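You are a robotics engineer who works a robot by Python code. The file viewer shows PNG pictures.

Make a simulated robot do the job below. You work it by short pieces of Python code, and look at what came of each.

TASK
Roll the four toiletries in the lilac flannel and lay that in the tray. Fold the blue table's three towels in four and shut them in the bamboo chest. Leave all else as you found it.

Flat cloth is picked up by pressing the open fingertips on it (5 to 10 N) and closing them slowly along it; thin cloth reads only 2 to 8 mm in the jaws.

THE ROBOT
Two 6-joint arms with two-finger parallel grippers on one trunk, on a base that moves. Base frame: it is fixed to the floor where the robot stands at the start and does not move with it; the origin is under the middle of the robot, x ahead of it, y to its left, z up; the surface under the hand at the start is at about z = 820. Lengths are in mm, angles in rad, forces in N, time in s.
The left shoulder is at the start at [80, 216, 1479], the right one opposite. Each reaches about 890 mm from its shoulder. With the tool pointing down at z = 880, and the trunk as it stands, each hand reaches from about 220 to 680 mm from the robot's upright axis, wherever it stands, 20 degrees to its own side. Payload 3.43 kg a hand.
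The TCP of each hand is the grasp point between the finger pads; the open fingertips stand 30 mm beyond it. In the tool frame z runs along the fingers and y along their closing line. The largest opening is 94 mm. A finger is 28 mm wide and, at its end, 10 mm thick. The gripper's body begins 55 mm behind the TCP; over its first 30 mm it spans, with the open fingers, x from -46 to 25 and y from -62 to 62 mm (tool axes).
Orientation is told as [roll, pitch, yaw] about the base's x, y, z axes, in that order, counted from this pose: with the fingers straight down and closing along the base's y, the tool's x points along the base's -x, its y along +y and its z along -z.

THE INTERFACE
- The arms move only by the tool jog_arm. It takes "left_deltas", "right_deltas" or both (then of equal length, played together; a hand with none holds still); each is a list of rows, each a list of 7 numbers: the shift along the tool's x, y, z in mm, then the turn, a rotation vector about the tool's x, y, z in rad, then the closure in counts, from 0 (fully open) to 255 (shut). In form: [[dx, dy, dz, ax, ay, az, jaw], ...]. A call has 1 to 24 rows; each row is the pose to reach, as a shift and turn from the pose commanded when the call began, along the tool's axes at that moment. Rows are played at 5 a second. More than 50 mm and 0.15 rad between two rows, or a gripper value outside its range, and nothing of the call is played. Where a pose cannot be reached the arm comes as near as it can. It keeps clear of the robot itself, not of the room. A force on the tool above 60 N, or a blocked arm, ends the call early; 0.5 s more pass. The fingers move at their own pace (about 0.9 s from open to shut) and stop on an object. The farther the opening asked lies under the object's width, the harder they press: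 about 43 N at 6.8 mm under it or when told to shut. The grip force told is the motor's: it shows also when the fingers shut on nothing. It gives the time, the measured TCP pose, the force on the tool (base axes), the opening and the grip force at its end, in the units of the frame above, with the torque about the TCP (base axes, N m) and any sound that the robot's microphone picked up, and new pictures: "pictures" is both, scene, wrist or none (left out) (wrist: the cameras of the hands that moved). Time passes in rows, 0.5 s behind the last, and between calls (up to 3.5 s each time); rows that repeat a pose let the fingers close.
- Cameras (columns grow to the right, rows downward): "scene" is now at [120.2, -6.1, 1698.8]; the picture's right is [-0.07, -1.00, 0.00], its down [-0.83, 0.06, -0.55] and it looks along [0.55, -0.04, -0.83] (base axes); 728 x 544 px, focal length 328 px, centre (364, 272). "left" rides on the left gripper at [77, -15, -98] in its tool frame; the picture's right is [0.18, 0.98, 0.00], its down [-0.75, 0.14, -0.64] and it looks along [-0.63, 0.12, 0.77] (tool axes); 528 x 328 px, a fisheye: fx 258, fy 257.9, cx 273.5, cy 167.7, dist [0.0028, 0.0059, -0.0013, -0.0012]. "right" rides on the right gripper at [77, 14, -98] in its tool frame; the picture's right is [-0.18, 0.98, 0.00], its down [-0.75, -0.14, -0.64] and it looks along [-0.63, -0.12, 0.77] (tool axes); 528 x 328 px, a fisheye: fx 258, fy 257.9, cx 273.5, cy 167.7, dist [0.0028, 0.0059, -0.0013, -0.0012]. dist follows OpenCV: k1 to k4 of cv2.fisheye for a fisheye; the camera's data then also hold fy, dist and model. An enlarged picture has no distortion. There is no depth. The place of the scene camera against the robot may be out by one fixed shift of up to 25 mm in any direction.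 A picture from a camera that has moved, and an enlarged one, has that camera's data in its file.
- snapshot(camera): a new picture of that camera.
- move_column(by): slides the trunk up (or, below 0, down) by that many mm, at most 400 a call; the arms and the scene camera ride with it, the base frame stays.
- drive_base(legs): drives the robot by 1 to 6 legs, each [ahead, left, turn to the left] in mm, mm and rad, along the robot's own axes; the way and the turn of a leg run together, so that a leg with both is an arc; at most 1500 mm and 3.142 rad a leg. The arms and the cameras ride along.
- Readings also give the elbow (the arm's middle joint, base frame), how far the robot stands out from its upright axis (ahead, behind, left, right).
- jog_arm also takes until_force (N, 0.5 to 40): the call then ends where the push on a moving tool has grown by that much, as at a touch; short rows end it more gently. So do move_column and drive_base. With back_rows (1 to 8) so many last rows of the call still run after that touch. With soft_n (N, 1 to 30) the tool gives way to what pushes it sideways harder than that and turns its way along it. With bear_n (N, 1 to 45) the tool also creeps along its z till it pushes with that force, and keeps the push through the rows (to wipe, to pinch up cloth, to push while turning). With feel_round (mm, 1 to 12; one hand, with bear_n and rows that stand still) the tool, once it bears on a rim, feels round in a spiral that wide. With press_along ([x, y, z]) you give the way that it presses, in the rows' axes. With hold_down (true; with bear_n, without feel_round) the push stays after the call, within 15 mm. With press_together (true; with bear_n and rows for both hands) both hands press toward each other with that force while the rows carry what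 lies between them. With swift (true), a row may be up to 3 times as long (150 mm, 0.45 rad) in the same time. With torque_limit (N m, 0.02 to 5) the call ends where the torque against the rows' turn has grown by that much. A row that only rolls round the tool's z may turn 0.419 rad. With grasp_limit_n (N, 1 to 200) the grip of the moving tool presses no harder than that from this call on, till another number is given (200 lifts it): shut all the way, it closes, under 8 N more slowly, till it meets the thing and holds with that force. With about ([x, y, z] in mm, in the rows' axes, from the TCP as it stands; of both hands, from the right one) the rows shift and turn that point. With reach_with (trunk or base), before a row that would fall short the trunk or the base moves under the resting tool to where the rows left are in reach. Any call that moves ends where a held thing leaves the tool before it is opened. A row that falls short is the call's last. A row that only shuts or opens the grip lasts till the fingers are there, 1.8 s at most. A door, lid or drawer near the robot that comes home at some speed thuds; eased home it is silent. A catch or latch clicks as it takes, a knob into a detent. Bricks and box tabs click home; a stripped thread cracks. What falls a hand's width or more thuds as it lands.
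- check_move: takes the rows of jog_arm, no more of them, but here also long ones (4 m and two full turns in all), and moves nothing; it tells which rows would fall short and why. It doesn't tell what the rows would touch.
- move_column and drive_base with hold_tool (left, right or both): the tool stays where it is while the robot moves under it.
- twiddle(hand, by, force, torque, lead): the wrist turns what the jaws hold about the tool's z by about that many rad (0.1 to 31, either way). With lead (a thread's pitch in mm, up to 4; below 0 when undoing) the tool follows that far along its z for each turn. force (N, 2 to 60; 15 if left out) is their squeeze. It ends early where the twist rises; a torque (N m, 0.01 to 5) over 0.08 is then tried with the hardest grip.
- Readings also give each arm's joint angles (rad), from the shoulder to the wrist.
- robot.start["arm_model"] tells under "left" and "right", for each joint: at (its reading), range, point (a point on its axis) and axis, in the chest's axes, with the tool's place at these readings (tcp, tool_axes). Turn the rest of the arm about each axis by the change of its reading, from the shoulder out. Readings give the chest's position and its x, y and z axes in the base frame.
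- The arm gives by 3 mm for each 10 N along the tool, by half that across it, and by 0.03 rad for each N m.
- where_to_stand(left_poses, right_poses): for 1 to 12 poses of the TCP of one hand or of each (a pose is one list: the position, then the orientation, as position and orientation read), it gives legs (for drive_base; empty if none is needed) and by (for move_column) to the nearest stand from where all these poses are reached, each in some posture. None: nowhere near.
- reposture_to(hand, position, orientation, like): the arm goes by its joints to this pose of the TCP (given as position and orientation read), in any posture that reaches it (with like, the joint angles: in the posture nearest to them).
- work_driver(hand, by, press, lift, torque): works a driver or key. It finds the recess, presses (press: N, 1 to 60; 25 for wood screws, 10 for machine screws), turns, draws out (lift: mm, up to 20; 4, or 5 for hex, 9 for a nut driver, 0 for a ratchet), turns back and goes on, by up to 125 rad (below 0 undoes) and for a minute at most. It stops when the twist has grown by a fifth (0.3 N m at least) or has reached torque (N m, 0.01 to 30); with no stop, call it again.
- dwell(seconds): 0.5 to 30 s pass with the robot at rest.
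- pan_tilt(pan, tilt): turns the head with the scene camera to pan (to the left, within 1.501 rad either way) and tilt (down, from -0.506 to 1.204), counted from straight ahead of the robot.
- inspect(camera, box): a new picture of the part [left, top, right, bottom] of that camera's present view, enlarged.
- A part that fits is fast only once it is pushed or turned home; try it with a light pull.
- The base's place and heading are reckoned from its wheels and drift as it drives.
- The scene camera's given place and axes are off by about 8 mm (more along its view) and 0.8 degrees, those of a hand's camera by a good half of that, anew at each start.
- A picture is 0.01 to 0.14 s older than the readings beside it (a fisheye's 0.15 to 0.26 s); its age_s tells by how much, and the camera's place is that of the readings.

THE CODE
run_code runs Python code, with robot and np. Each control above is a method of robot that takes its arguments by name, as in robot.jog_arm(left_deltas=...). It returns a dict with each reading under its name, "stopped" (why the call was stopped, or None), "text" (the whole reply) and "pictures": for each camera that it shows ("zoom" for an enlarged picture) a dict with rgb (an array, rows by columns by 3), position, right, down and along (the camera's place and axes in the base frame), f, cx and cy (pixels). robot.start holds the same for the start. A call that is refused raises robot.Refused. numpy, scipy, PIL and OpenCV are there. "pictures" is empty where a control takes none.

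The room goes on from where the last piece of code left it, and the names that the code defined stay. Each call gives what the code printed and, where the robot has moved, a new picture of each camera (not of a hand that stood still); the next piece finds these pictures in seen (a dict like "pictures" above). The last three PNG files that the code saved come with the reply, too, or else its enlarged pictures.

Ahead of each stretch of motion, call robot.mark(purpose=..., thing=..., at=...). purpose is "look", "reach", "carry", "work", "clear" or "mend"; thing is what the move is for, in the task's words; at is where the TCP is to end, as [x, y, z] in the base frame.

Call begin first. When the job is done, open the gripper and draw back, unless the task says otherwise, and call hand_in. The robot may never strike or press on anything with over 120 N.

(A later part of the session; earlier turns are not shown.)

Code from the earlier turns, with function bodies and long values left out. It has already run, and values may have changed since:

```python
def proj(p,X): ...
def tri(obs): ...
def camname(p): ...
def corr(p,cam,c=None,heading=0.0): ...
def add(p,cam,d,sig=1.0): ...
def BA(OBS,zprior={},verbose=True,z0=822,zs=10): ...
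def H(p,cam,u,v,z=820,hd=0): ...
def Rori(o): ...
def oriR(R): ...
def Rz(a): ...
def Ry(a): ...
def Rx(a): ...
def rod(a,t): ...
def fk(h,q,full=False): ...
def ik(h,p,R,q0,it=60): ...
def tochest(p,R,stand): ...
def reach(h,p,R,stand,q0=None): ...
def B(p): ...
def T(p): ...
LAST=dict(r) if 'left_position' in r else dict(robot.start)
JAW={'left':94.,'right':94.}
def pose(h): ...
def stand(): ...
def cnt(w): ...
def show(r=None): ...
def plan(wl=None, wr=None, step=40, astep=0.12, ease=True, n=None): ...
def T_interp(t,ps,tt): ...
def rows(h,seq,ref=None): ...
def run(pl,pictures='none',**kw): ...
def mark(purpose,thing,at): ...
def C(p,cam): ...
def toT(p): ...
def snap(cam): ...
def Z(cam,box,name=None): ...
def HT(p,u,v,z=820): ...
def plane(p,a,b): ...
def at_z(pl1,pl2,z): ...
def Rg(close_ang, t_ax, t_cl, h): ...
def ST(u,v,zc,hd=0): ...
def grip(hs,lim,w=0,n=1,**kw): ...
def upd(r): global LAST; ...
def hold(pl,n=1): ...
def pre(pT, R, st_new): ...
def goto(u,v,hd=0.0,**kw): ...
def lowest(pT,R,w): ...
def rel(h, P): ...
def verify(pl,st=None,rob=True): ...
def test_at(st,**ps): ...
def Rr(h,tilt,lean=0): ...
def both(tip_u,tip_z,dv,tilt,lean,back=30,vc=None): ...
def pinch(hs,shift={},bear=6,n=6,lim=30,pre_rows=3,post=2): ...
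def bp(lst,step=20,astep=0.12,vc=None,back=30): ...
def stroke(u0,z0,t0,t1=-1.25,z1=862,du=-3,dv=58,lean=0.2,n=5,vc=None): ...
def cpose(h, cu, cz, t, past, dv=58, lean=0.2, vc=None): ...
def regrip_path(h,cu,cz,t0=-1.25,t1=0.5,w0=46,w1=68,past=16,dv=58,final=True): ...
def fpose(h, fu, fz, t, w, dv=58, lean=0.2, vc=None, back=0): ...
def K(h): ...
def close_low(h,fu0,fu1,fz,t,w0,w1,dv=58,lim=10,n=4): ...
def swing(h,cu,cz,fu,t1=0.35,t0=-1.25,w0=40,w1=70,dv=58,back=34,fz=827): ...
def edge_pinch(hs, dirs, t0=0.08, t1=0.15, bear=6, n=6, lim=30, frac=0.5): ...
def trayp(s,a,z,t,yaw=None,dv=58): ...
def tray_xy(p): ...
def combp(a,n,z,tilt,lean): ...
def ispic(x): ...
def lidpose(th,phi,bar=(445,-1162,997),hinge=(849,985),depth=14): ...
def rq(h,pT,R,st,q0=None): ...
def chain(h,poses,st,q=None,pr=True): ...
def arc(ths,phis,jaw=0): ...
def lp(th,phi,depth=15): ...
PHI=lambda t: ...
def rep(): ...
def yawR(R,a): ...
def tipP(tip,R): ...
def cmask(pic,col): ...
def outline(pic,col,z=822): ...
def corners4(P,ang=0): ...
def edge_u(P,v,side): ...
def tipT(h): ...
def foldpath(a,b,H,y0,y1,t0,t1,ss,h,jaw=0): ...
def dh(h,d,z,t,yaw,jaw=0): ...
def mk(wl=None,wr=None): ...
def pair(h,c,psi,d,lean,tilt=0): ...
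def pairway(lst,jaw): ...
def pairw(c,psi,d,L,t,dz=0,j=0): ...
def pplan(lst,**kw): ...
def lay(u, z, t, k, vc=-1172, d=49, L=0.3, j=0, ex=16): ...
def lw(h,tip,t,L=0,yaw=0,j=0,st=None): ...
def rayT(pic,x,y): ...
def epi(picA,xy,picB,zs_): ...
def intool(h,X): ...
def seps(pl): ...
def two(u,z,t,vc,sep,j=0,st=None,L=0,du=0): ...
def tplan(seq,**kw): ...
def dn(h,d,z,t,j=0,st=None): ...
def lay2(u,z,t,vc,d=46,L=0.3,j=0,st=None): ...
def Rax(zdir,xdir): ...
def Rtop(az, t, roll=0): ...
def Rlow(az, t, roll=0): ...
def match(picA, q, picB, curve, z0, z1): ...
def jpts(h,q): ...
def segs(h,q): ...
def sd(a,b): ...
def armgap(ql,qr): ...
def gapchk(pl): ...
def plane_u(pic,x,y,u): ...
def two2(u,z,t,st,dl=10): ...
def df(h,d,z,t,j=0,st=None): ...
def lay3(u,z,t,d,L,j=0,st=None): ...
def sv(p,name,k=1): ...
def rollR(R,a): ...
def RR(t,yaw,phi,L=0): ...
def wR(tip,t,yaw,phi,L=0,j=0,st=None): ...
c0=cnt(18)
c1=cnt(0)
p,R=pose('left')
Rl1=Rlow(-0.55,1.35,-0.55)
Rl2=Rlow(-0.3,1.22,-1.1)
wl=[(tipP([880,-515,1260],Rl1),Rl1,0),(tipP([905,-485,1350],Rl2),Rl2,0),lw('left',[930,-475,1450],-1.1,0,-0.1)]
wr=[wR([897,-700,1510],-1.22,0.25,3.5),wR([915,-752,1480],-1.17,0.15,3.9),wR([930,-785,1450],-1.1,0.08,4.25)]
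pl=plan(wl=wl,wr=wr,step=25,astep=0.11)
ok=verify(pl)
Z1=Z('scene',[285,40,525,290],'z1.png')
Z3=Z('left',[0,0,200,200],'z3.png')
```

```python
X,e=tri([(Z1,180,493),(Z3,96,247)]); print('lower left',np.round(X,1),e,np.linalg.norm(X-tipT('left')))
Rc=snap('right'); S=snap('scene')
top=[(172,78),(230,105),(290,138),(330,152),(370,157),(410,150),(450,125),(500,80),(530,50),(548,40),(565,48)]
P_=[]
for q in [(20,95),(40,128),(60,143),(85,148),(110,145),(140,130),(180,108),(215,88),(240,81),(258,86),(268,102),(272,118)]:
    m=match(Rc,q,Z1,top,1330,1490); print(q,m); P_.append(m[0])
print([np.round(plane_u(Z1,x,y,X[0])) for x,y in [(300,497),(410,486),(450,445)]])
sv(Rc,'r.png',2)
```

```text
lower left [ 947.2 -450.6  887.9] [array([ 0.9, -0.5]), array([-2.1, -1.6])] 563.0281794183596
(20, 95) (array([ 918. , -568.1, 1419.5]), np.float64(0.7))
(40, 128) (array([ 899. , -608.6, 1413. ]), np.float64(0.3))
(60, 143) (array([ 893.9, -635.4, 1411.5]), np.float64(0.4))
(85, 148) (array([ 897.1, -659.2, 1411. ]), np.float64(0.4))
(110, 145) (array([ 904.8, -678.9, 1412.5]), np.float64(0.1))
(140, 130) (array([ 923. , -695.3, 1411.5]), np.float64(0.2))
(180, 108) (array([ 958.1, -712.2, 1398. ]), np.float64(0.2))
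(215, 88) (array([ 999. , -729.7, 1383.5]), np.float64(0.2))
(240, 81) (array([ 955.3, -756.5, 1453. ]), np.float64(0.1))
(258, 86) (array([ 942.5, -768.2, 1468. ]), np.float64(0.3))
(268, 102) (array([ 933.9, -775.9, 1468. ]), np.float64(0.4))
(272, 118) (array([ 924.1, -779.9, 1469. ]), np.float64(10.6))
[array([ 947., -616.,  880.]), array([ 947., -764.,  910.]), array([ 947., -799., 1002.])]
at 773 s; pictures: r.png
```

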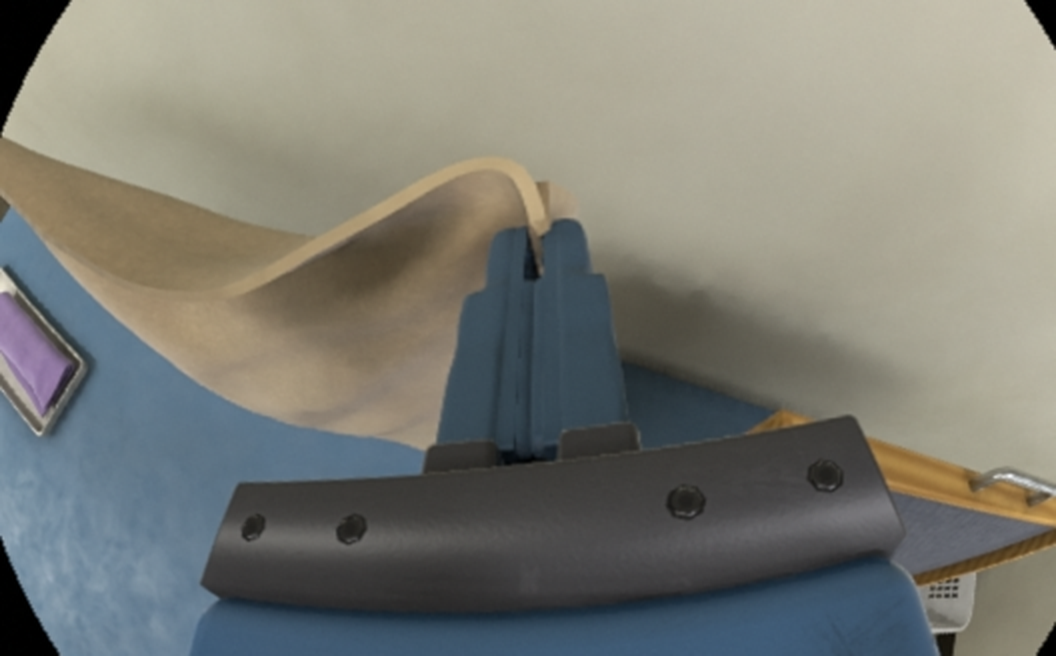

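```python
hemS=[(180,493),(240,496),(300,497),(360,491),(410,486),(430,467),(450,445),(462,410)]
for q in [(130,290),(170,345),(205,400),(245,445),(290,478),(322,497)]: print(q,match(Z3,q,Z1,hemS,830,1000))
st=stand()
ql=np.array(LAST['left_joint angles']); qr=np.array(LAST['right_joint angles'])
for z in (1380,1300,1200,1120,1080,1040):
    best=None
    for u in range(560,940,10):
        ts=[]
        for t in np.arange(-1.2,0.11,0.05):
            w=lw('left',[u,-465,z],t); ok,q,m=reach('left',B(w[0]),w[1],st,ql)
            if ok and m>0.03: ts.append(round(t,2))
        if ts: best=(u,ts); break
    print(z,best)
```

```text
(130, 290) (array([ 952.6, -495.2,  876. ]), np.float64(0.8))
(170, 345) (array([ 953.7, -566. ,  869.5]), np.float64(0.7))
(205, 400) (array([ 941.3, -646.8,  896.5]), np.float64(0.5))
(245, 445) (array([ 948.1, -748.2,  905. ]), np.float64(0.6))
(290, 478) (array([ 959.3, -803.9,  995. ]), np.float64(0.5))
(322, 497) (array([ 996.3, -903.4,  999.5]), np.float64(63.8))
1380 (820, [np.float64(-1.05)])
1300 (800, [np.float64(-1.0), np.float64(-0.95), np.float64(-0.9)])
1200 (720, [np.float64(-1.2)])
1120 (560, [np.float64(-1.2), np.float64(-1.15), np.float64(-1.1), np.float64(-1.05), np.float64(-1.0)])
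1080 (560, [np.float64(-1.2), np.float64(-1.15), np.float64(-1.1), np.float64(-1.05), np.float64(-1.0), np.float64(-0.95), np.float64(-0.9), np.float64(-0.85), np.float64(-0.8)])
1040 (560, [np.float64(-1.2), np.float64(-1.15), np.float64(-1.1), np.float64(-1.05), np.float64(-1.0), np.float64(-0.95), np.float64(-0.9), np.float64(-0.85), np.float64(-0.8), np.float64(-0.75), np.float64(-0.7), np.float64(-0.65), np.float64(-0.6), np.float64(-0.55), np.float64(-0.5), np.float64(-0.45), np.float64(-0.4), np.float64(-0.35), np.float64(-0.3), np.float64(-0.25), np.float64(-0.2), np.float64(-0.15)])
at 773 s; pictures: none, as the robot has not moved
```

```python
st=stand()
VL,VR=-464,-792
way=[(942,1415,-1.05),(938,1380,-1.0),(862,1295,-0.9),(770,1197,-0.8),(695,1118,-0.75),(650,1070,-0.7)]
wl=[lw('left',[u,VL,z],t,0,0,0,s) for (u,z,t),s in zip(way,(16,16,24,28,28,24))]
wr=[wR([u,VR,z-4],t,0.0,ph,0,0,s) for (u,z,t),s,ph in zip(way,(16,16,24,28,28,24),(4.35,4.45,4.52,4.55,4.55,4.55))]
pl=plan(wl=wl,wr=wr,astep=0.1); ok=verify(pl); gapchk(pl); print(seps(pl))
q=np.array(LAST['right_joint angles'])
for w in wr:
    ok_,q,m=reach('right',B(w[0]),w[1],st,q); print(ok_,np.round(q,2),round(m,2))
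```

```text
left 22 rows; margin 0.09 maxjump 0.08 bad [] q [-0.69 -0.46  0.    2.44 -0.42 -1.41 -0.94]
right 22 rows; margin 0.02 maxjump 0.09 bad [] q [ 0.08 -0.61  0.    2.5   0.05 -1.19  2.91]
arm gap (19, [(327, 'fore', 'fore'), (327, 'hand', 'fore'), (328, 'fore', 'hand')]) end (327, 'fore', 'fore')
[316, 324, 328, 328, 328, 328, 328, 328, 328, 328, 328, 328, 328, 328, 328, 328, 328, 328, 328, 328, 328, 328]
True [ 0.03  0.65  0.    2.2   0.02 -1.8   2.77] 0.21
True [ 0.03  0.59  0.    2.19  0.02 -1.78  2.87] 0.13
True [ 0.04  0.31  0.    2.39  0.03 -1.8   2.94] 0.07
True [ 0.05 -0.08  0.    2.53  0.03 -1.65  2.95] 0.04
True [ 0.06 -0.43  0.    2.54  0.04 -1.36  2.93] 0.02
True [ 0.08 -0.6   0.    2.5   0.05 -1.19  2.9 ] 0.07
at 773 s; pictures: scene
```

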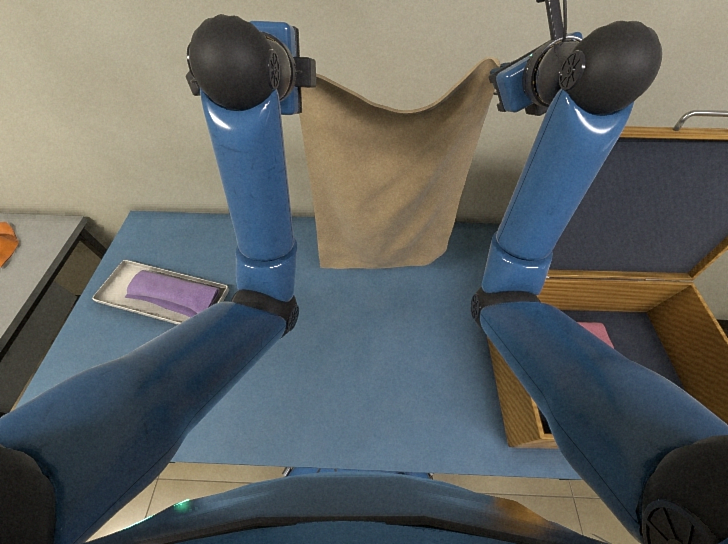

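```python
mark('work','beige towel',wl[-1][0]); r=run(pl); show()
Z1=Z('scene',[270,220,510,420],'z1.png')
```

```text
t 778.2 stopped None | stand T [ 281. -567.] hd 0.004 zc 1499.4
  left T [ 631.9 -462.9 1091.6] z [ 0.65  0.   -0.76] y [ 0.76 -0.    0.65] F [-1.6  1.8 -0.9] w 2.5 g 26.0
  right T [ 628.8 -791.  1090.7] z [ 0.65  0.   -0.76] y [ 0.13 -0.99  0.1 ] F [-1.1  1.1 -1.3] w 3.1 g 24.0
  >> stops so far: 2
at 778 s; pictures: scene, right, left, z1.png
```

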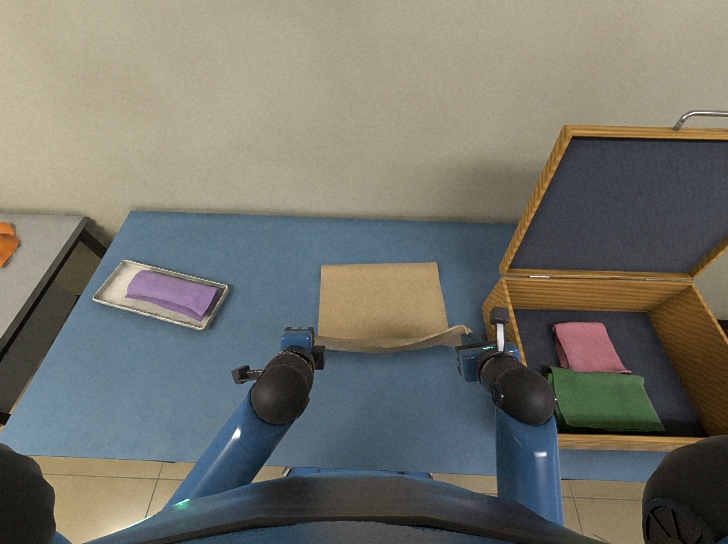

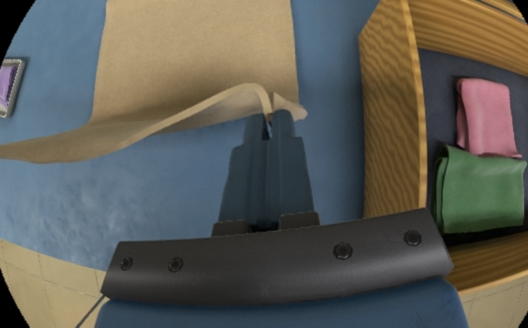

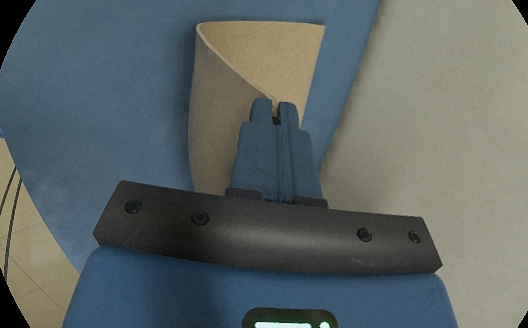

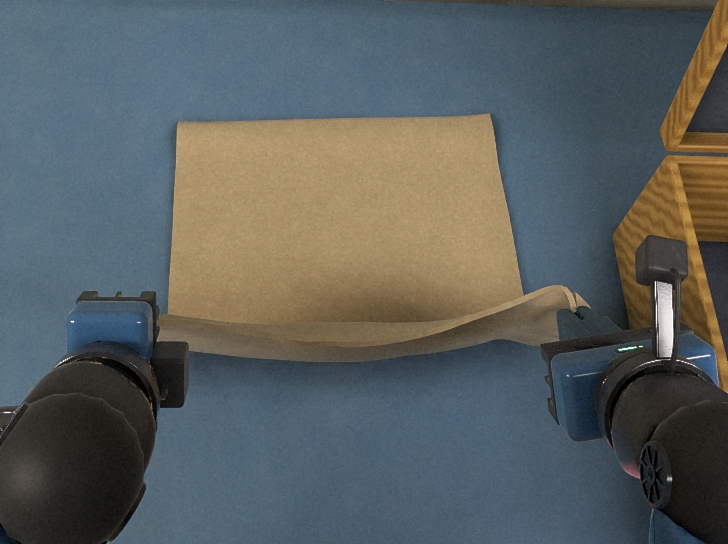

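```python
Lc=snap('left'); Rc=snap('right')
for n_,q in (('FL',(177,124)),('FR',(490,115)),('left side',(168,310)),('right side',(522,290))): print(n_,HT(Z1,*q,824))
Z3=Z('left',[180,0,360,140],'z3.png'); Z2=Z('right',[220,50,340,170],'z2.png'); Z4=Z('scene',[440,305,500,360],'z4.png')
print('left cam FL',HT(Lc,325,26,824),'near',HT(Lc,200,24,824))
print('right cam',HT(Rc,291,2,824),HT(Rc,298,80,824),HT(Rc,107,2,824),HT(Rc,93,115,824))
```

```text
FL [ 992.9 -441.7  824. ]
FR [1011.6 -818.7  824. ]
left side [ 756.8 -450.8  824. ]
right side [ 784.  -827.3  824. ]
left cam FL [ 993.2 -443.6  824. ] near [ 722.3 -450.9  824. ]
right cam [ 922.4 -822.1  824. ] [ 767.6 -827.4  824. ] [ 994.3 -431.3  824. ] [ 733.6 -449.3  824. ]
at 779 s; pictures: z3.png, z2.png, z4.png
```

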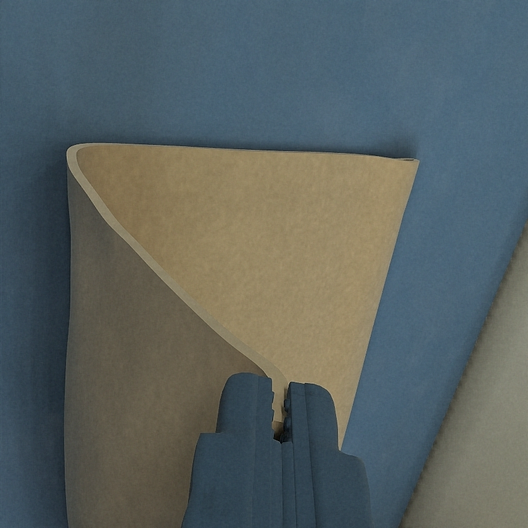

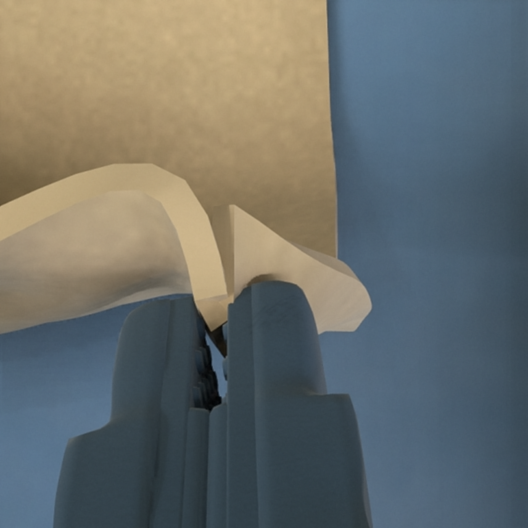

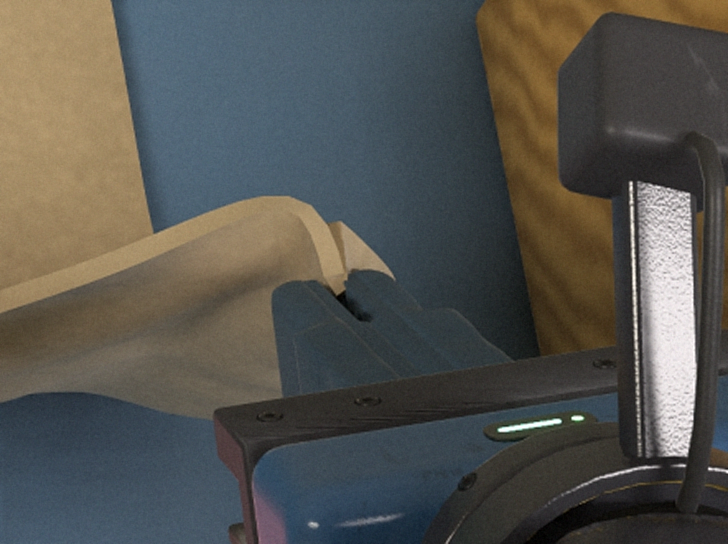

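```python
p,R=pose('left'); mark('work','beige towel',T(p)+[-210,0,0])
r=upd(robot.drive_base(legs=[[-210.,0.,0.]])); show()
Z1=Z('scene',[270,180,510,380],'z1.png')
```

```text
t 780.1 stopped None | stand T [  71. -568.] hd 0.006 zc 1499.4
  left T [ 419.2 -463.1 1093.9] z [ 0.65  0.   -0.76] y [ 0.76 -0.    0.65] F [-0.6  1.1 -1.1] w 2.5 g 26.8
  right T [ 416.3 -791.2 1092.2] z [ 0.65  0.   -0.76] y [ 0.13 -0.99  0.11] F [-2.   1.  -0.4] w 3.1 g 23.3
  >> stops so far: 2
at 780 s; pictures: scene, right, left, z1.png
```

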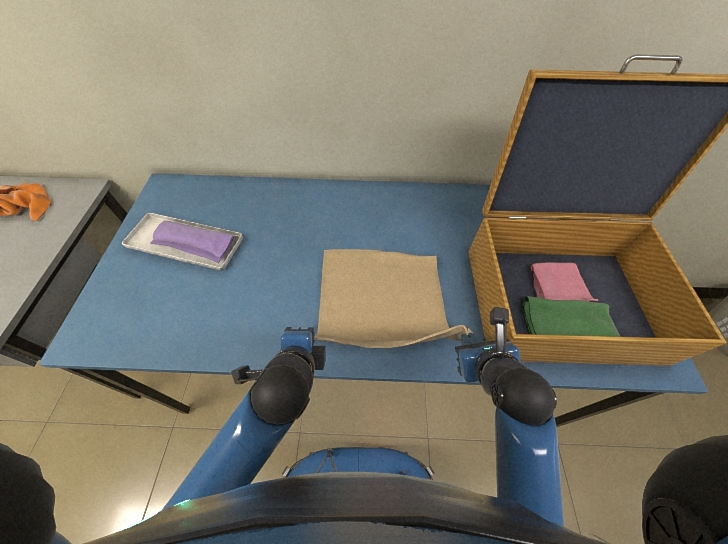

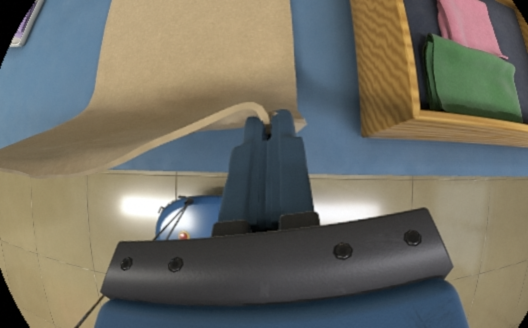

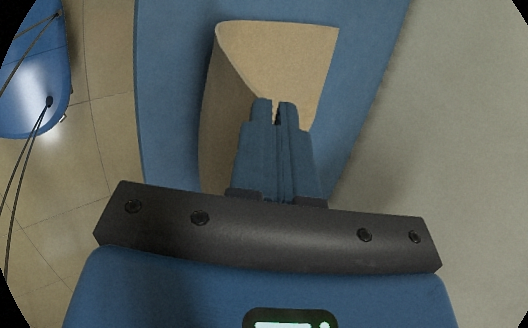

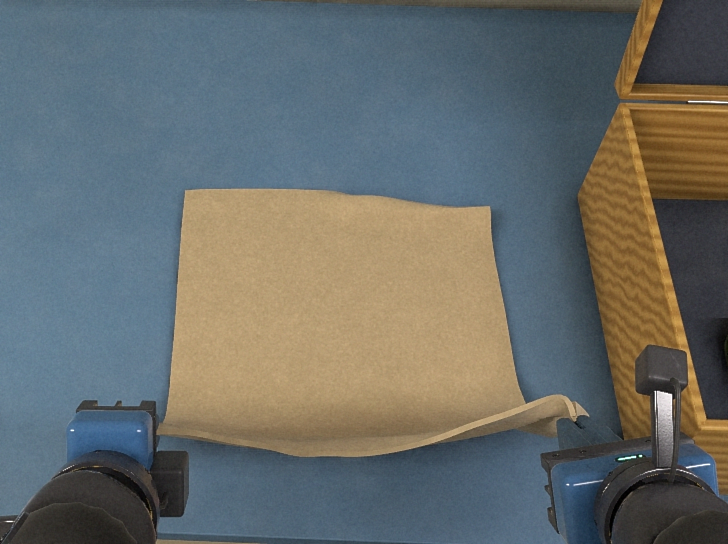

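```python
Lc=snap('left'); Rc=snap('right')
Z1=Z('scene',[270,180,510,380],'z1.png')
for n_,q in (('FL',(185,191)),('FR',(490,207)),('mid',(340,192)),('left side',(170,390)),('right side',(523,400))): print(n_,HT(Z1,*q,824))
print('left cam FL',HT(Lc,339,28,824),'near',HT(Lc,222,21,824))
print('right cam',HT(Rc,291,2,824),HT(Rc,298,100,824),HT(Rc,108,2,824),HT(Rc,93,95,824))
Z3=Z('left',[190,0,370,180],'z3.png')
print(tipT('left'),tipT('right'))
```

```text
FL [ 847.2 -446.7  824. ]
FR [ 828.8 -821.4  824. ]
mid [ 848.7 -638.1  824. ]
left side [ 581.7 -450.3  824. ]
right side [ 574.9 -828.2  824. ]
left cam FL [ 834.8 -443.3  824. ] near [ 549.5 -447.4  824. ]
right cam [ 714.8 -822.   824. ] [ 526.6 -826.3  824. ] [ 785.4 -434.4  824. ] [ 565.9 -444.   824. ]
[ 438.80439226 -463.00549242 1071.14942811] [ 435.86008544 -791.13315578 1069.43463257]
at 782 s; pictures: z1.png, z3.png
```

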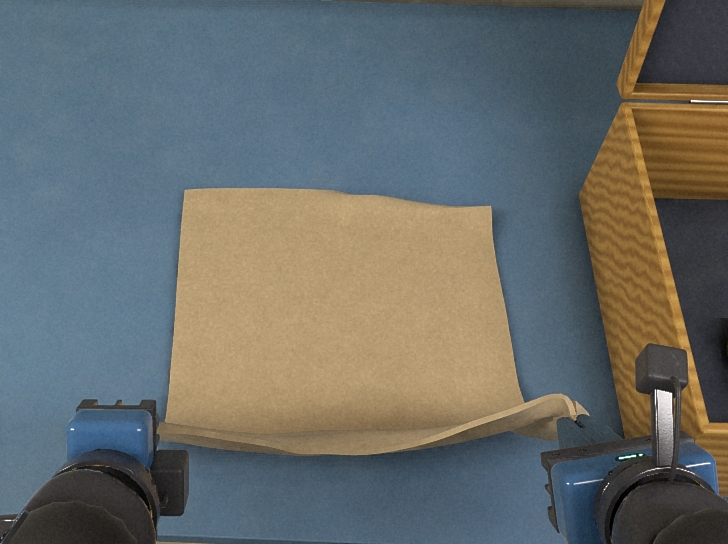

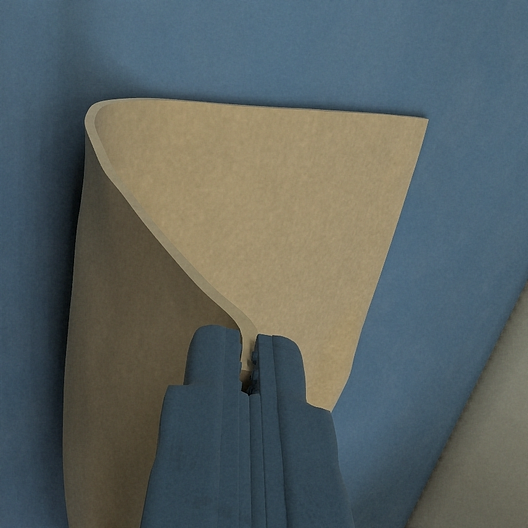

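```python
p,R=pose('left'); mark('work','beige towel',[745,-459,920])
r=upd(robot.drive_base(legs=[[165.,0.,0.]])); show()
S=snap('scene'); Z1=Z('scene',[270,220,510,420],'z1.png')
print(tipT('left'),tipT('right'))
```

```text
t 784.2 stopped None | stand T [ 239. -564.] hd -0.003 zc 1499.4
  left T [ 594.1 -463.7 1091.5] z [ 0.65  0.   -0.76] y [ 0.76 -0.01  0.65] F [-2.7  1.1 -2.4] w 2.5 g 26.6
  right T [ 590.3 -791.8 1090.2] z [ 0.64 -0.   -0.76] y [ 0.12 -0.99  0.1 ] F [-0.7  2.5 -1. ] w 3.1 g 23.4
  >> stops so far: 2
[ 613.49160803 -463.65643063 1068.59371964] [ 609.61596793 -791.845597   1067.25735612]
at 784 s; pictures: scene, right, left, z1.png
```

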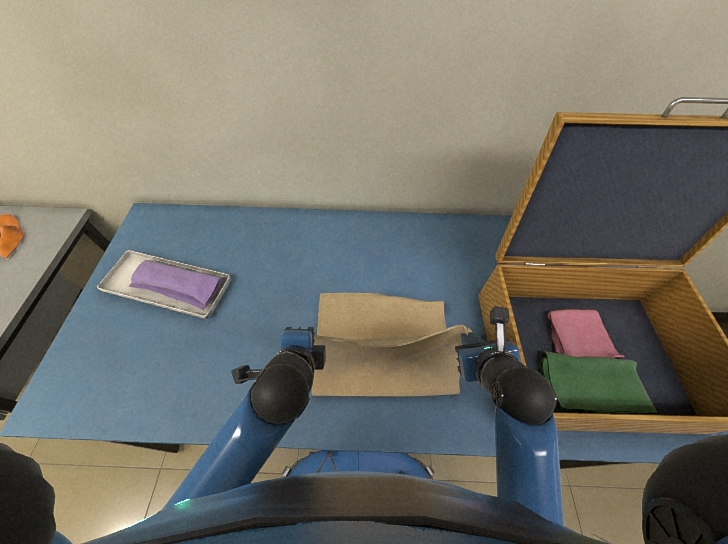

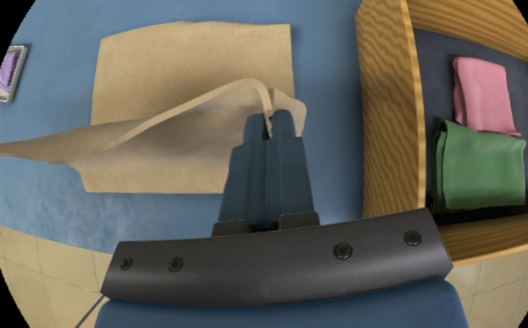

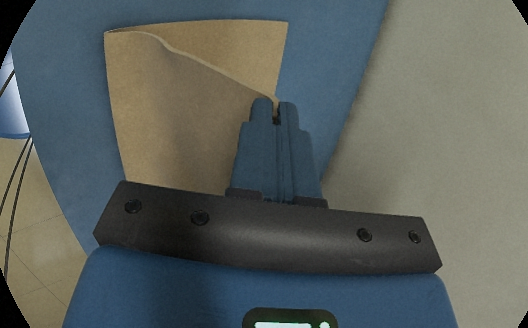

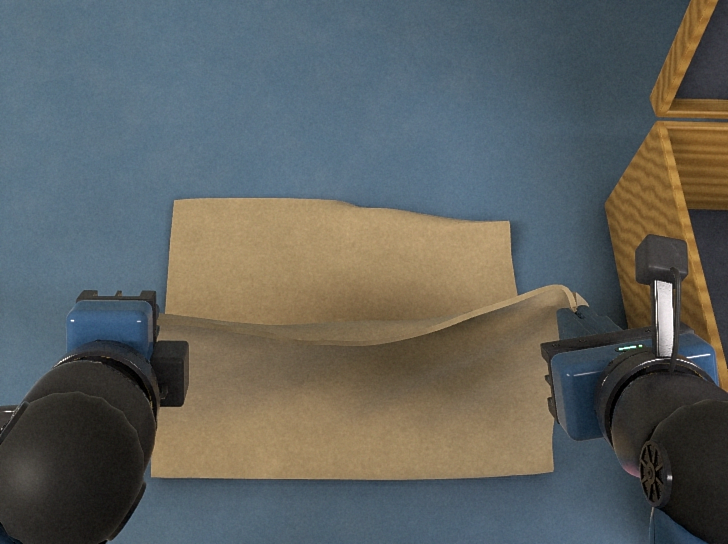

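```python
Z1=Z('scene',[312,265,452,335],'z1.png'); Z2=Z('right',[150,0,310,70],'z2.png'); Z3=Z('left',[220,0,330,110],'z3.png')
```

```text
at 786 s; pictures: z1.png, z2.png, z3.png
```

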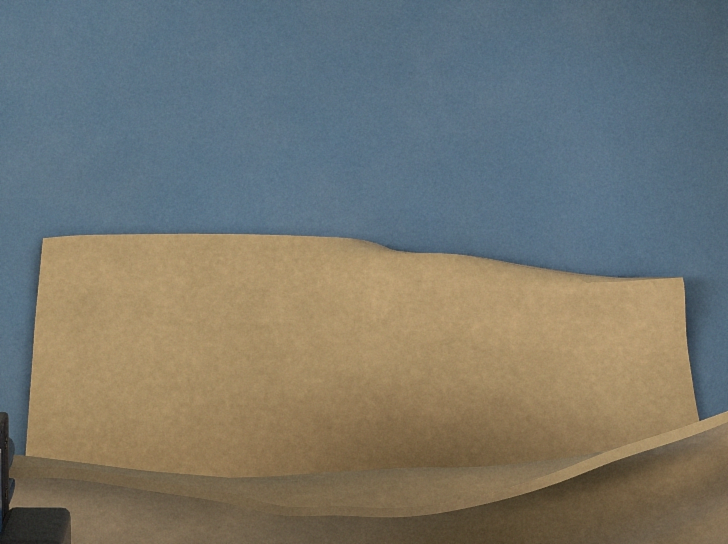

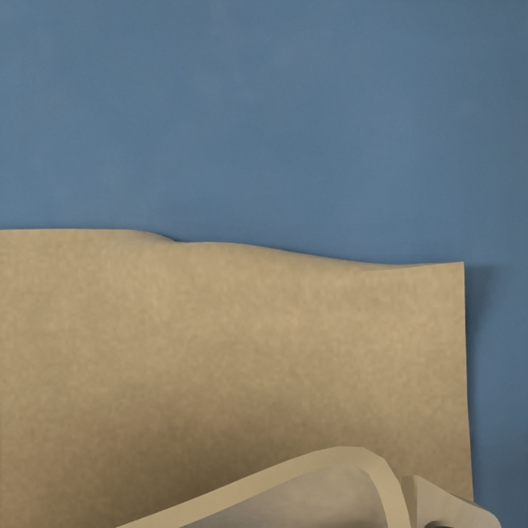

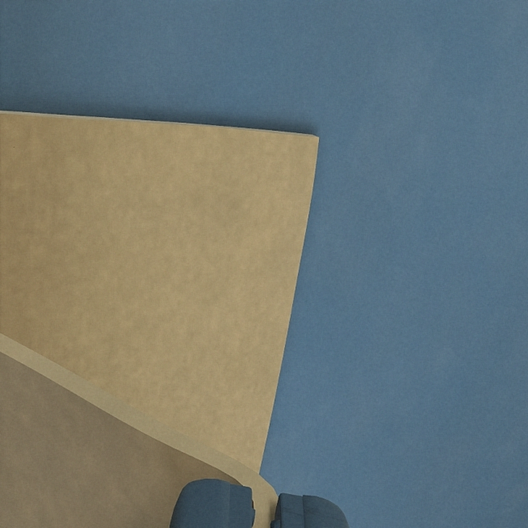

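```python
Z1b=Z1; Z1=Z('scene',[270,220,510,420]); Lc=snap('left'); Rc=snap('right')
for n_,q in (('FL',(174,200)),('FR',(510,221)),('mid',(330,199)),('foldL',(152,476)),('foldR',(553,472)),('sideL',(166,310)),('sideR',(517,293))): print(n_,HT(Z1,*q,826))
print('left cam FL',HT(Lc,288,22,824),'fold',HT(Lc,105,33,826))
print('right cam FR',HT(Rc,290,24,828),'FL',HT(Rc,100,39,824),'mid',HT(Rc,180,22,826))
FL=np.array([846.,-446.]); FRr=np.array([846.,-822.])
def f3(d,h,tl,tr,s=None,j=0):
    a=lw('left',[FL[0]-d,-459,820+h],tl,0.05,0,j,s)
    b=wR([FRr[0]-d,-786,820+h-2],tr,0.0,4.55,0,j,s)
    return a,b
W=[f3(205,195,-0.6,-0.6,24),f3(160,138,-0.45,-0.45,24),f3(105,80,-0.3,-0.33,20)]
pl=plan(wl=[w[0] for w in W],wr=[w[1] for w in W],astep=0.1); ok=verify(pl); print(seps(pl))
```

```text
FL [ 848.3 -447.9  826. ]
FR [ 825.7 -825.4  826. ]
mid [ 851.6 -624.3  826. ]
foldL [ 549.3 -450.4  826. ]
foldR [ 555.9 -832.1  826. ]
sideL [ 716.3 -449.8  826. ]
sideR [ 739.2 -821.8  826. ]
left cam FL [ 849.  -445.3  824. ] fold [ 553.1 -449.7  826. ]
right cam FR [ 830.5 -819.3  828. ] FL [ 857.  -439.2  824. ] mid [ 854.3 -623.6  826. ]
left 11 rows; margin 0.16 maxjump 0.09 bad [] q [-0.27  0.01  0.    1.63 -0.03 -1.34 -1.31]
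right 11 rows; margin 0.03 maxjump 0.09 bad [] q [ 0.01 -0.04  0.    1.67  0.   -1.31  2.97]
[328, 328, 327, 327, 327, 327, 327, 327, 327, 327, 327]
at 786 s; pictures: scene, 1184_zoom.png
```

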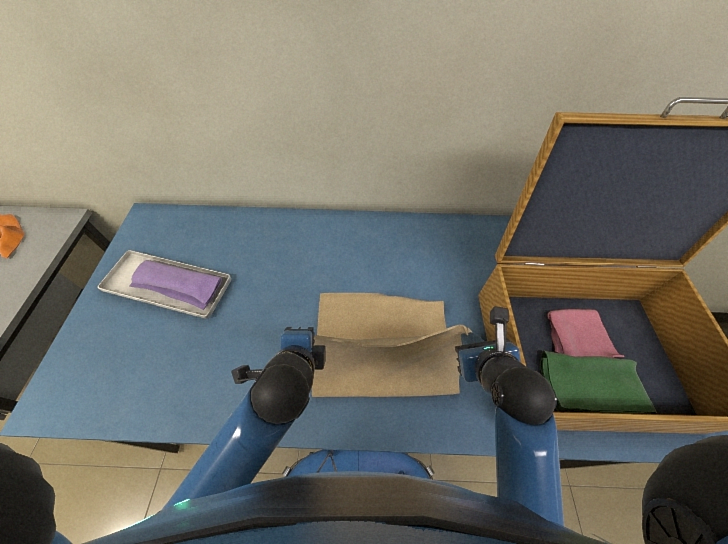

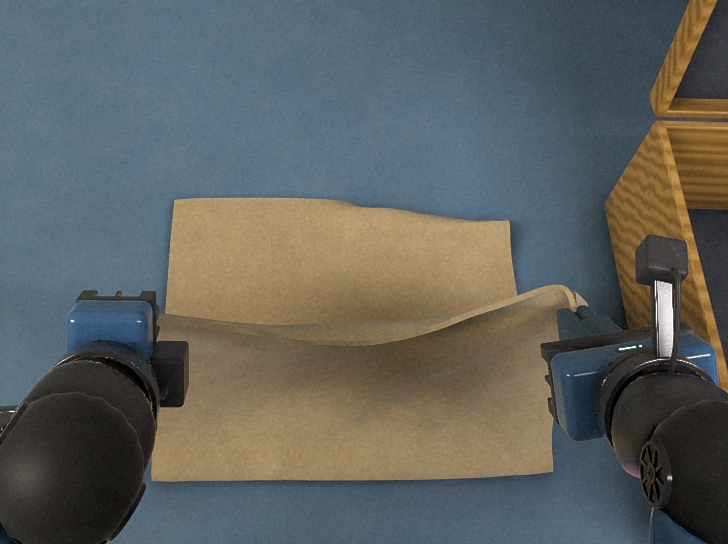

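```python
def f3(d,h,tl,tr,s=None,j=0):
    a=lw('left',[FL[0]-d,-459,820+h],tl,0.05,0,j,s)
    b=wR([FRr[0]-d,-786,820+h-2],tr,0.0,4.51,0,j,s)
    return a,b
FL=np.array([848.,-446.]); FRr=np.array([846.,-822.])
W=[f3(205,198,-0.6,-0.6,24),f3(160,142,-0.45,-0.45,24),f3(105,85,-0.3,-0.33,20)]
pl=plan(wl=[w[0] for w in W],wr=[w[1] for w in W],astep=0.1); ok=verify(pl)
if ok:
    mark('work','beige towel',W[-1][0][0]); r=run(pl)
    r=upd(robot.move_column(by=-130,hold_tool='both')); show()
    Z1=Z('scene',[250,200,530,420],'z1.png')
```

```text
left 11 rows; margin 0.16 maxjump 0.09 bad [] q [-0.26  0.02  0.    1.64 -0.03 -1.36 -1.31]
right 11 rows; margin 0.07 maxjump 0.09 bad [] q [ 0.01 -0.04  0.    1.69  0.   -1.32  2.93]
t 790.8 stopped None | stand T [ 239. -564.] hd -0.003 zc 1369.3
  left T [ 733.1 -457.3  934.7] z [ 0.3  -0.05 -0.95] y [ 0.95 -0.    0.3 ] F [-2.2  1.6 -1.2] w 2.5 g 27.0
  right T [ 730.2 -786.4  932.7] z [ 0.33 -0.   -0.95] y [ 0.19 -0.98  0.07] F [-0.1  0.8 -0.2] w 2.8 g 23.7
  >> stops so far: 2
at 791 s; pictures: scene, right, left, z1.png
```

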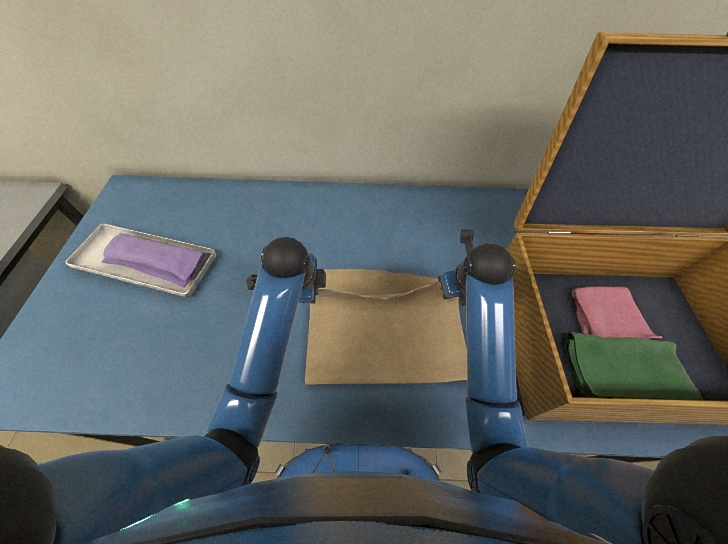

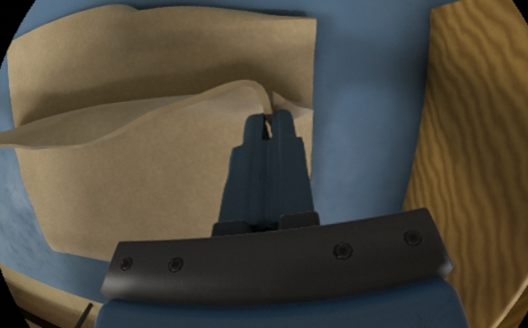

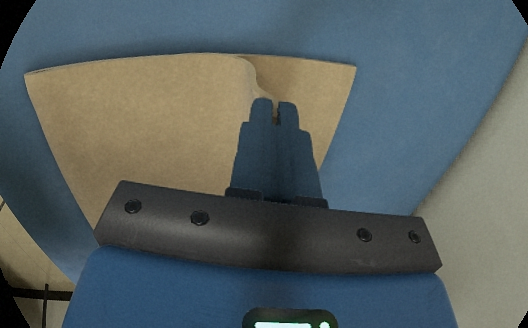

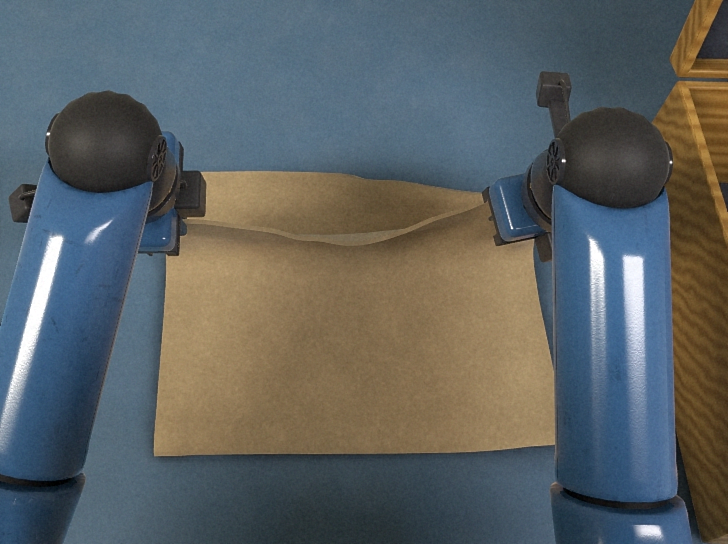

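```python
Lc=snap('left'); Rc=snap('right')
Z2=Z('right',[90,0,330,110],'z2.png'); Z3=Z('left',[220,30,380,150],'z3.png')
print('left cam FL',HT(Lc,356,67,824),'fold',HT(Lc,25,75,826))
print('scene fold',HT(Z1,154,456,826),HT(Z1,400,453,826),HT(Z1,553,445,826))
print('right cam FR',HT(Rc,317,19,828),HT(Rc,317,19,835),HT(Rc,270,14,826),HT(Rc,200,7,826),HT(Rc,120,5,826),'side',HT(Rc,312,150,826))
```

```text
left cam FL [ 849.2 -445.4  824. ] fold [ 551.5 -447.8  826. ]
scene fold [ 543.5 -451.3  826. ] [ 547.9 -674.   826. ] [ 556.2 -814.6  826. ]
right cam FR [ 822.6 -821.6  828. ] [ 821.1 -820.4  835. ] [ 825.8 -782.2  826. ] [ 835.  -721.8  826. ] [ 850.2 -640.2  826. ] side [ 705.7 -822.   826. ]
at 791 s; pictures: z2.png, z3.png
```

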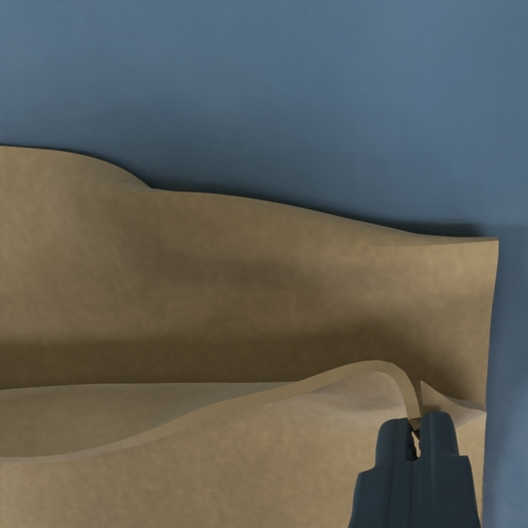

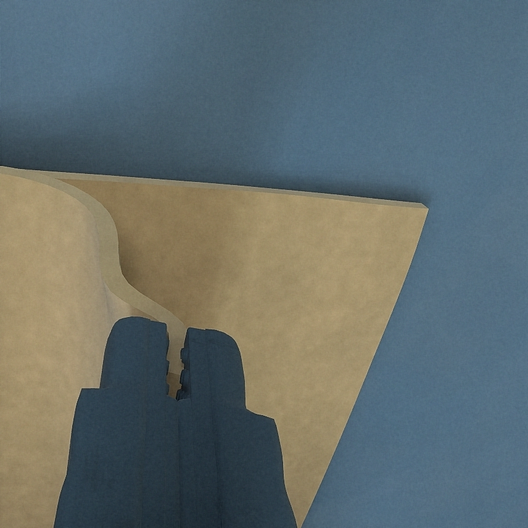

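```python
FL=np.array([849.,-446.]); FRr=np.array([846.,-822.])
W=[f3(62,50,-0.12,-0.27,18),f3(17,22,0.1,-0.2,14)]
pl=plan(wl=[w[0] for w in W],wr=[w[1] for w in W],astep=0.08); ok=verify(pl)
if ok:
    mark('work','beige towel',W[-1][0][0]); r=run(pl); show()
    Lc=snap('left'); Rc=snap('right')
    Z1=Z('scene',[250,200,530,420],'z1.png'); Z2=Z('right',[90,40,350,200],'z2.png'); Z3=Z('left',[190,30,350,150],'z3.png')
```

```text
left 9 rows; margin 0.22 maxjump 0.13 bad [] q [-0.18  0.56  0.    1.11  0.07 -1.76 -1.38]
right 9 rows; margin 0.07 maxjump 0.07 bad [] q [ 0.    0.31  0.    1.49  0.   -1.6   2.93]
t 793.8 stopped None | stand T [ 239. -564.] hd -0.003 zc 1369.4
  left T [ 835.5 -457.3  871.4] z [-0.1  -0.05 -0.99] y [ 1.   0.  -0.1] F [-2.5 -0.4  0. ] w 2.5 g 26.5
  right T [ 822.9 -785.4  868.8] z [ 0.2  -0.   -0.98] y [ 0.2  -0.98  0.04] F [ 0.5  2.1 -0.1] w 2.8 g 22.4
  >> stops so far: 2
at 794 s; pictures: scene, right, left, z1.png, z2.png, z3.png
```

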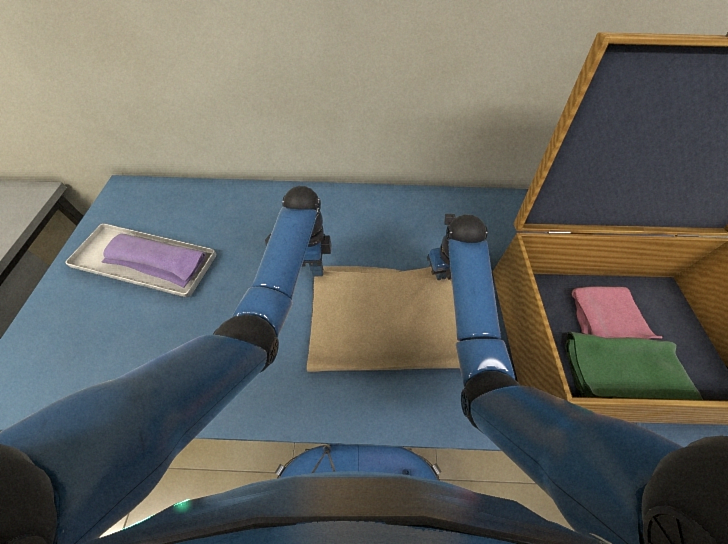

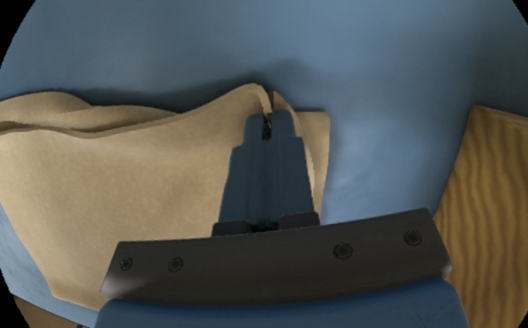

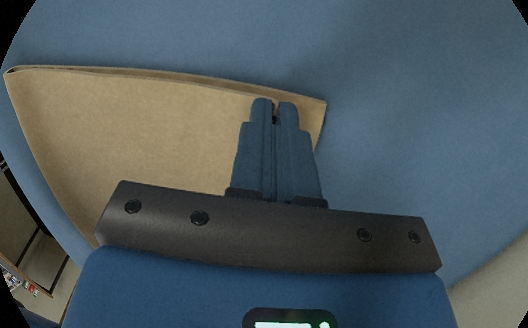

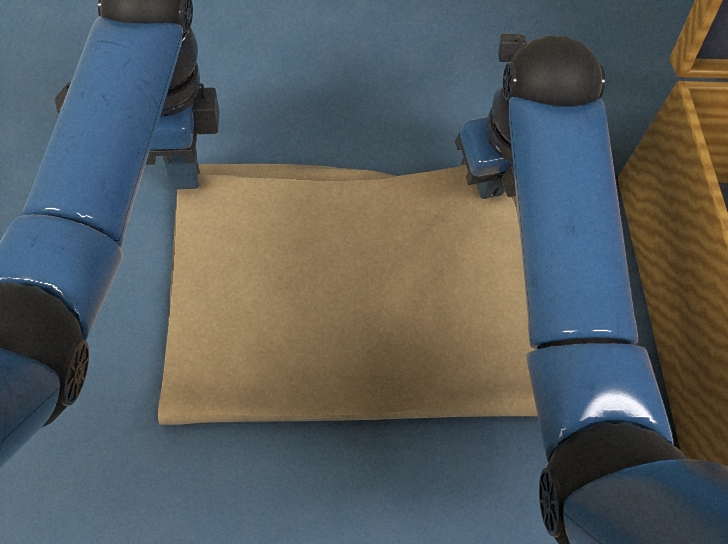

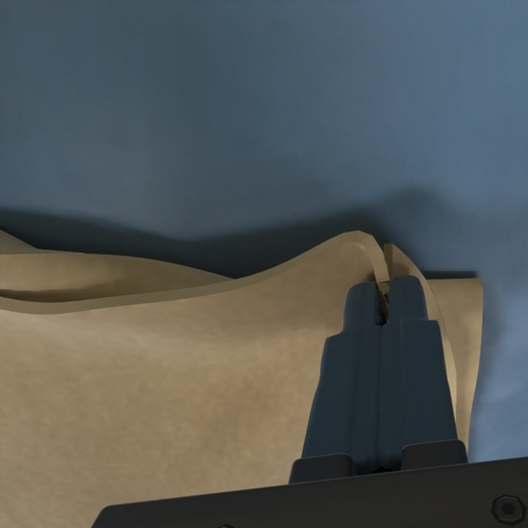

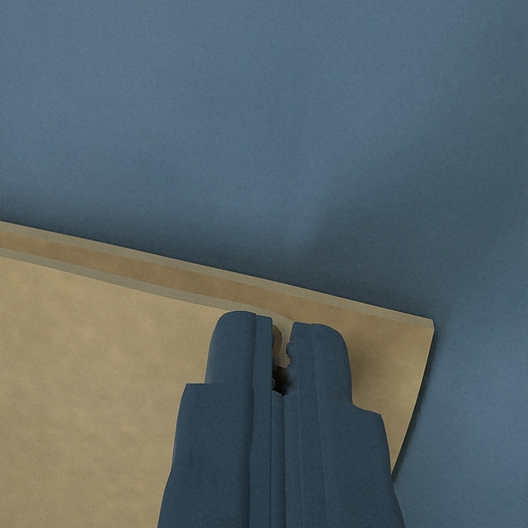

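```python
print('left cam FL',HT(Z3,433,322,824),'fold',HT(Lc,6,72,828))
print('scene fold',HT(Z1,159,423,826),HT(Z1,400,418,826),HT(Z1,535,415,826),'far',HT(Z1,205,165,824),HT(Z1,330,166,824))
print('right cam FR',HT(Z2,482,279,826),HT(Z2,482,279,835),'hem',HT(Z2,240,277,826),HT(Z2,60,252,826),'top edge',HT(Z2,100,304,834),HT(Z2,240,281,834),HT(Z2,345,234,834),'corner',HT(Z2,388,246,830))
Z4=Z('right',[0,60,200,160],'z4.png'); Z5=Z('right',[230,60,350,180],'z5.png')
```

```text
left cam FL [ 861.5 -444.   824. ] fold [ 566.2 -455.1  828. ]
scene fold [ 573.2 -452.9  826. ] [ 579.7 -676.1  826. ] [ 583.5 -802.4  826. ] far [ 861.9 -475.3  824. ] [ 862.3 -615.4  824. ]
right cam FR [ 837.6 -819.5  826. ] [ 840.2 -817.4  835. ] hem [ 837.2 -727.5  826. ] [ 845.6 -662.8  826. ] top edge [ 828.6 -676.9  834. ] [ 838.  -730.2  834. ] [ 854.9 -768.7  834. ] corner [ 850.3 -783.5  830. ]
at 794 s; pictures: z4.png, z5.png
```

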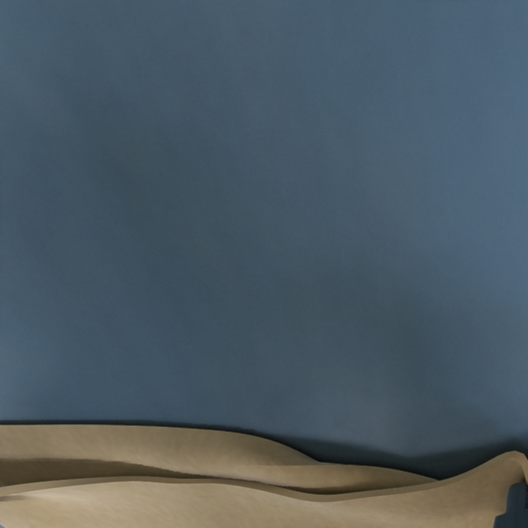

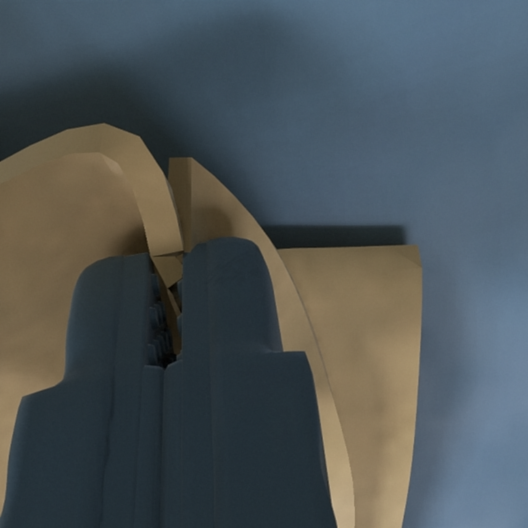

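```python
def g3(ul,ur,z,tl,tr,j):
    return lw('left',[ul,-458,z],tl,0.05,0,j), wR([ur,-785,z],tr,0.0,4.51,0,j)
W=[g3(837,834,844,0.1,-0.2,0),g3(842,838,845,0.1,-0.2,0),g3(842,838,845,0.1,-0.2,24),g3(842,838,846,0.1,-0.2,26),g3(844,838,850,0.1,-0.2,26),g3(852,838,864,0.06,-0.2,28),g3(860,836,882,0.0,-0.2,32),g3(862,832,900,-0.05,-0.2,36)]
pl=mk([w[0] for w in W],[w[1] for w in W]); ok=verify(pl)
if ok:
    mark('clear','beige towel',W[-1][0][0]); r=run(pl); show()
    Lc=snap('left'); Rc=snap('right')
    Z1=Z('scene',[250,200,530,420],'z1.png'); Z2=Z('right',[90,40,350,200],'z2.png'); Z3=Z('left',[160,30,320,150],'z3.png')
```

```text
left 8 rows; margin 0.21 maxjump 0.1 bad [] q [-0.18  0.55  0.    1.3   0.04 -1.8  -1.38]
right 8 rows; margin 0.07 maxjump 0.06 bad [] q [ 0.    0.35  0.    1.62  0.   -1.77  2.93]
t 796.4 stopped None | stand T [ 239. -564.] hd -0.003 zc 1369.3
  left T [ 860.4 -456.3  930. ] z [ 0.05 -0.05 -1.  ] y [ 1.   -0.    0.05] F [-0.9 -0.2 -0.9] w 35.6 g 0.1
  right T [ 826.3 -785.6  929.7] z [ 0.2   0.   -0.98] y [ 0.2  -0.98  0.04] F [1.1 2.2 0.3] w 36.0 g 0.1
  >> stops so far: 2
at 796 s; pictures: scene, right, left, z1.png, z2.png, z3.png
```

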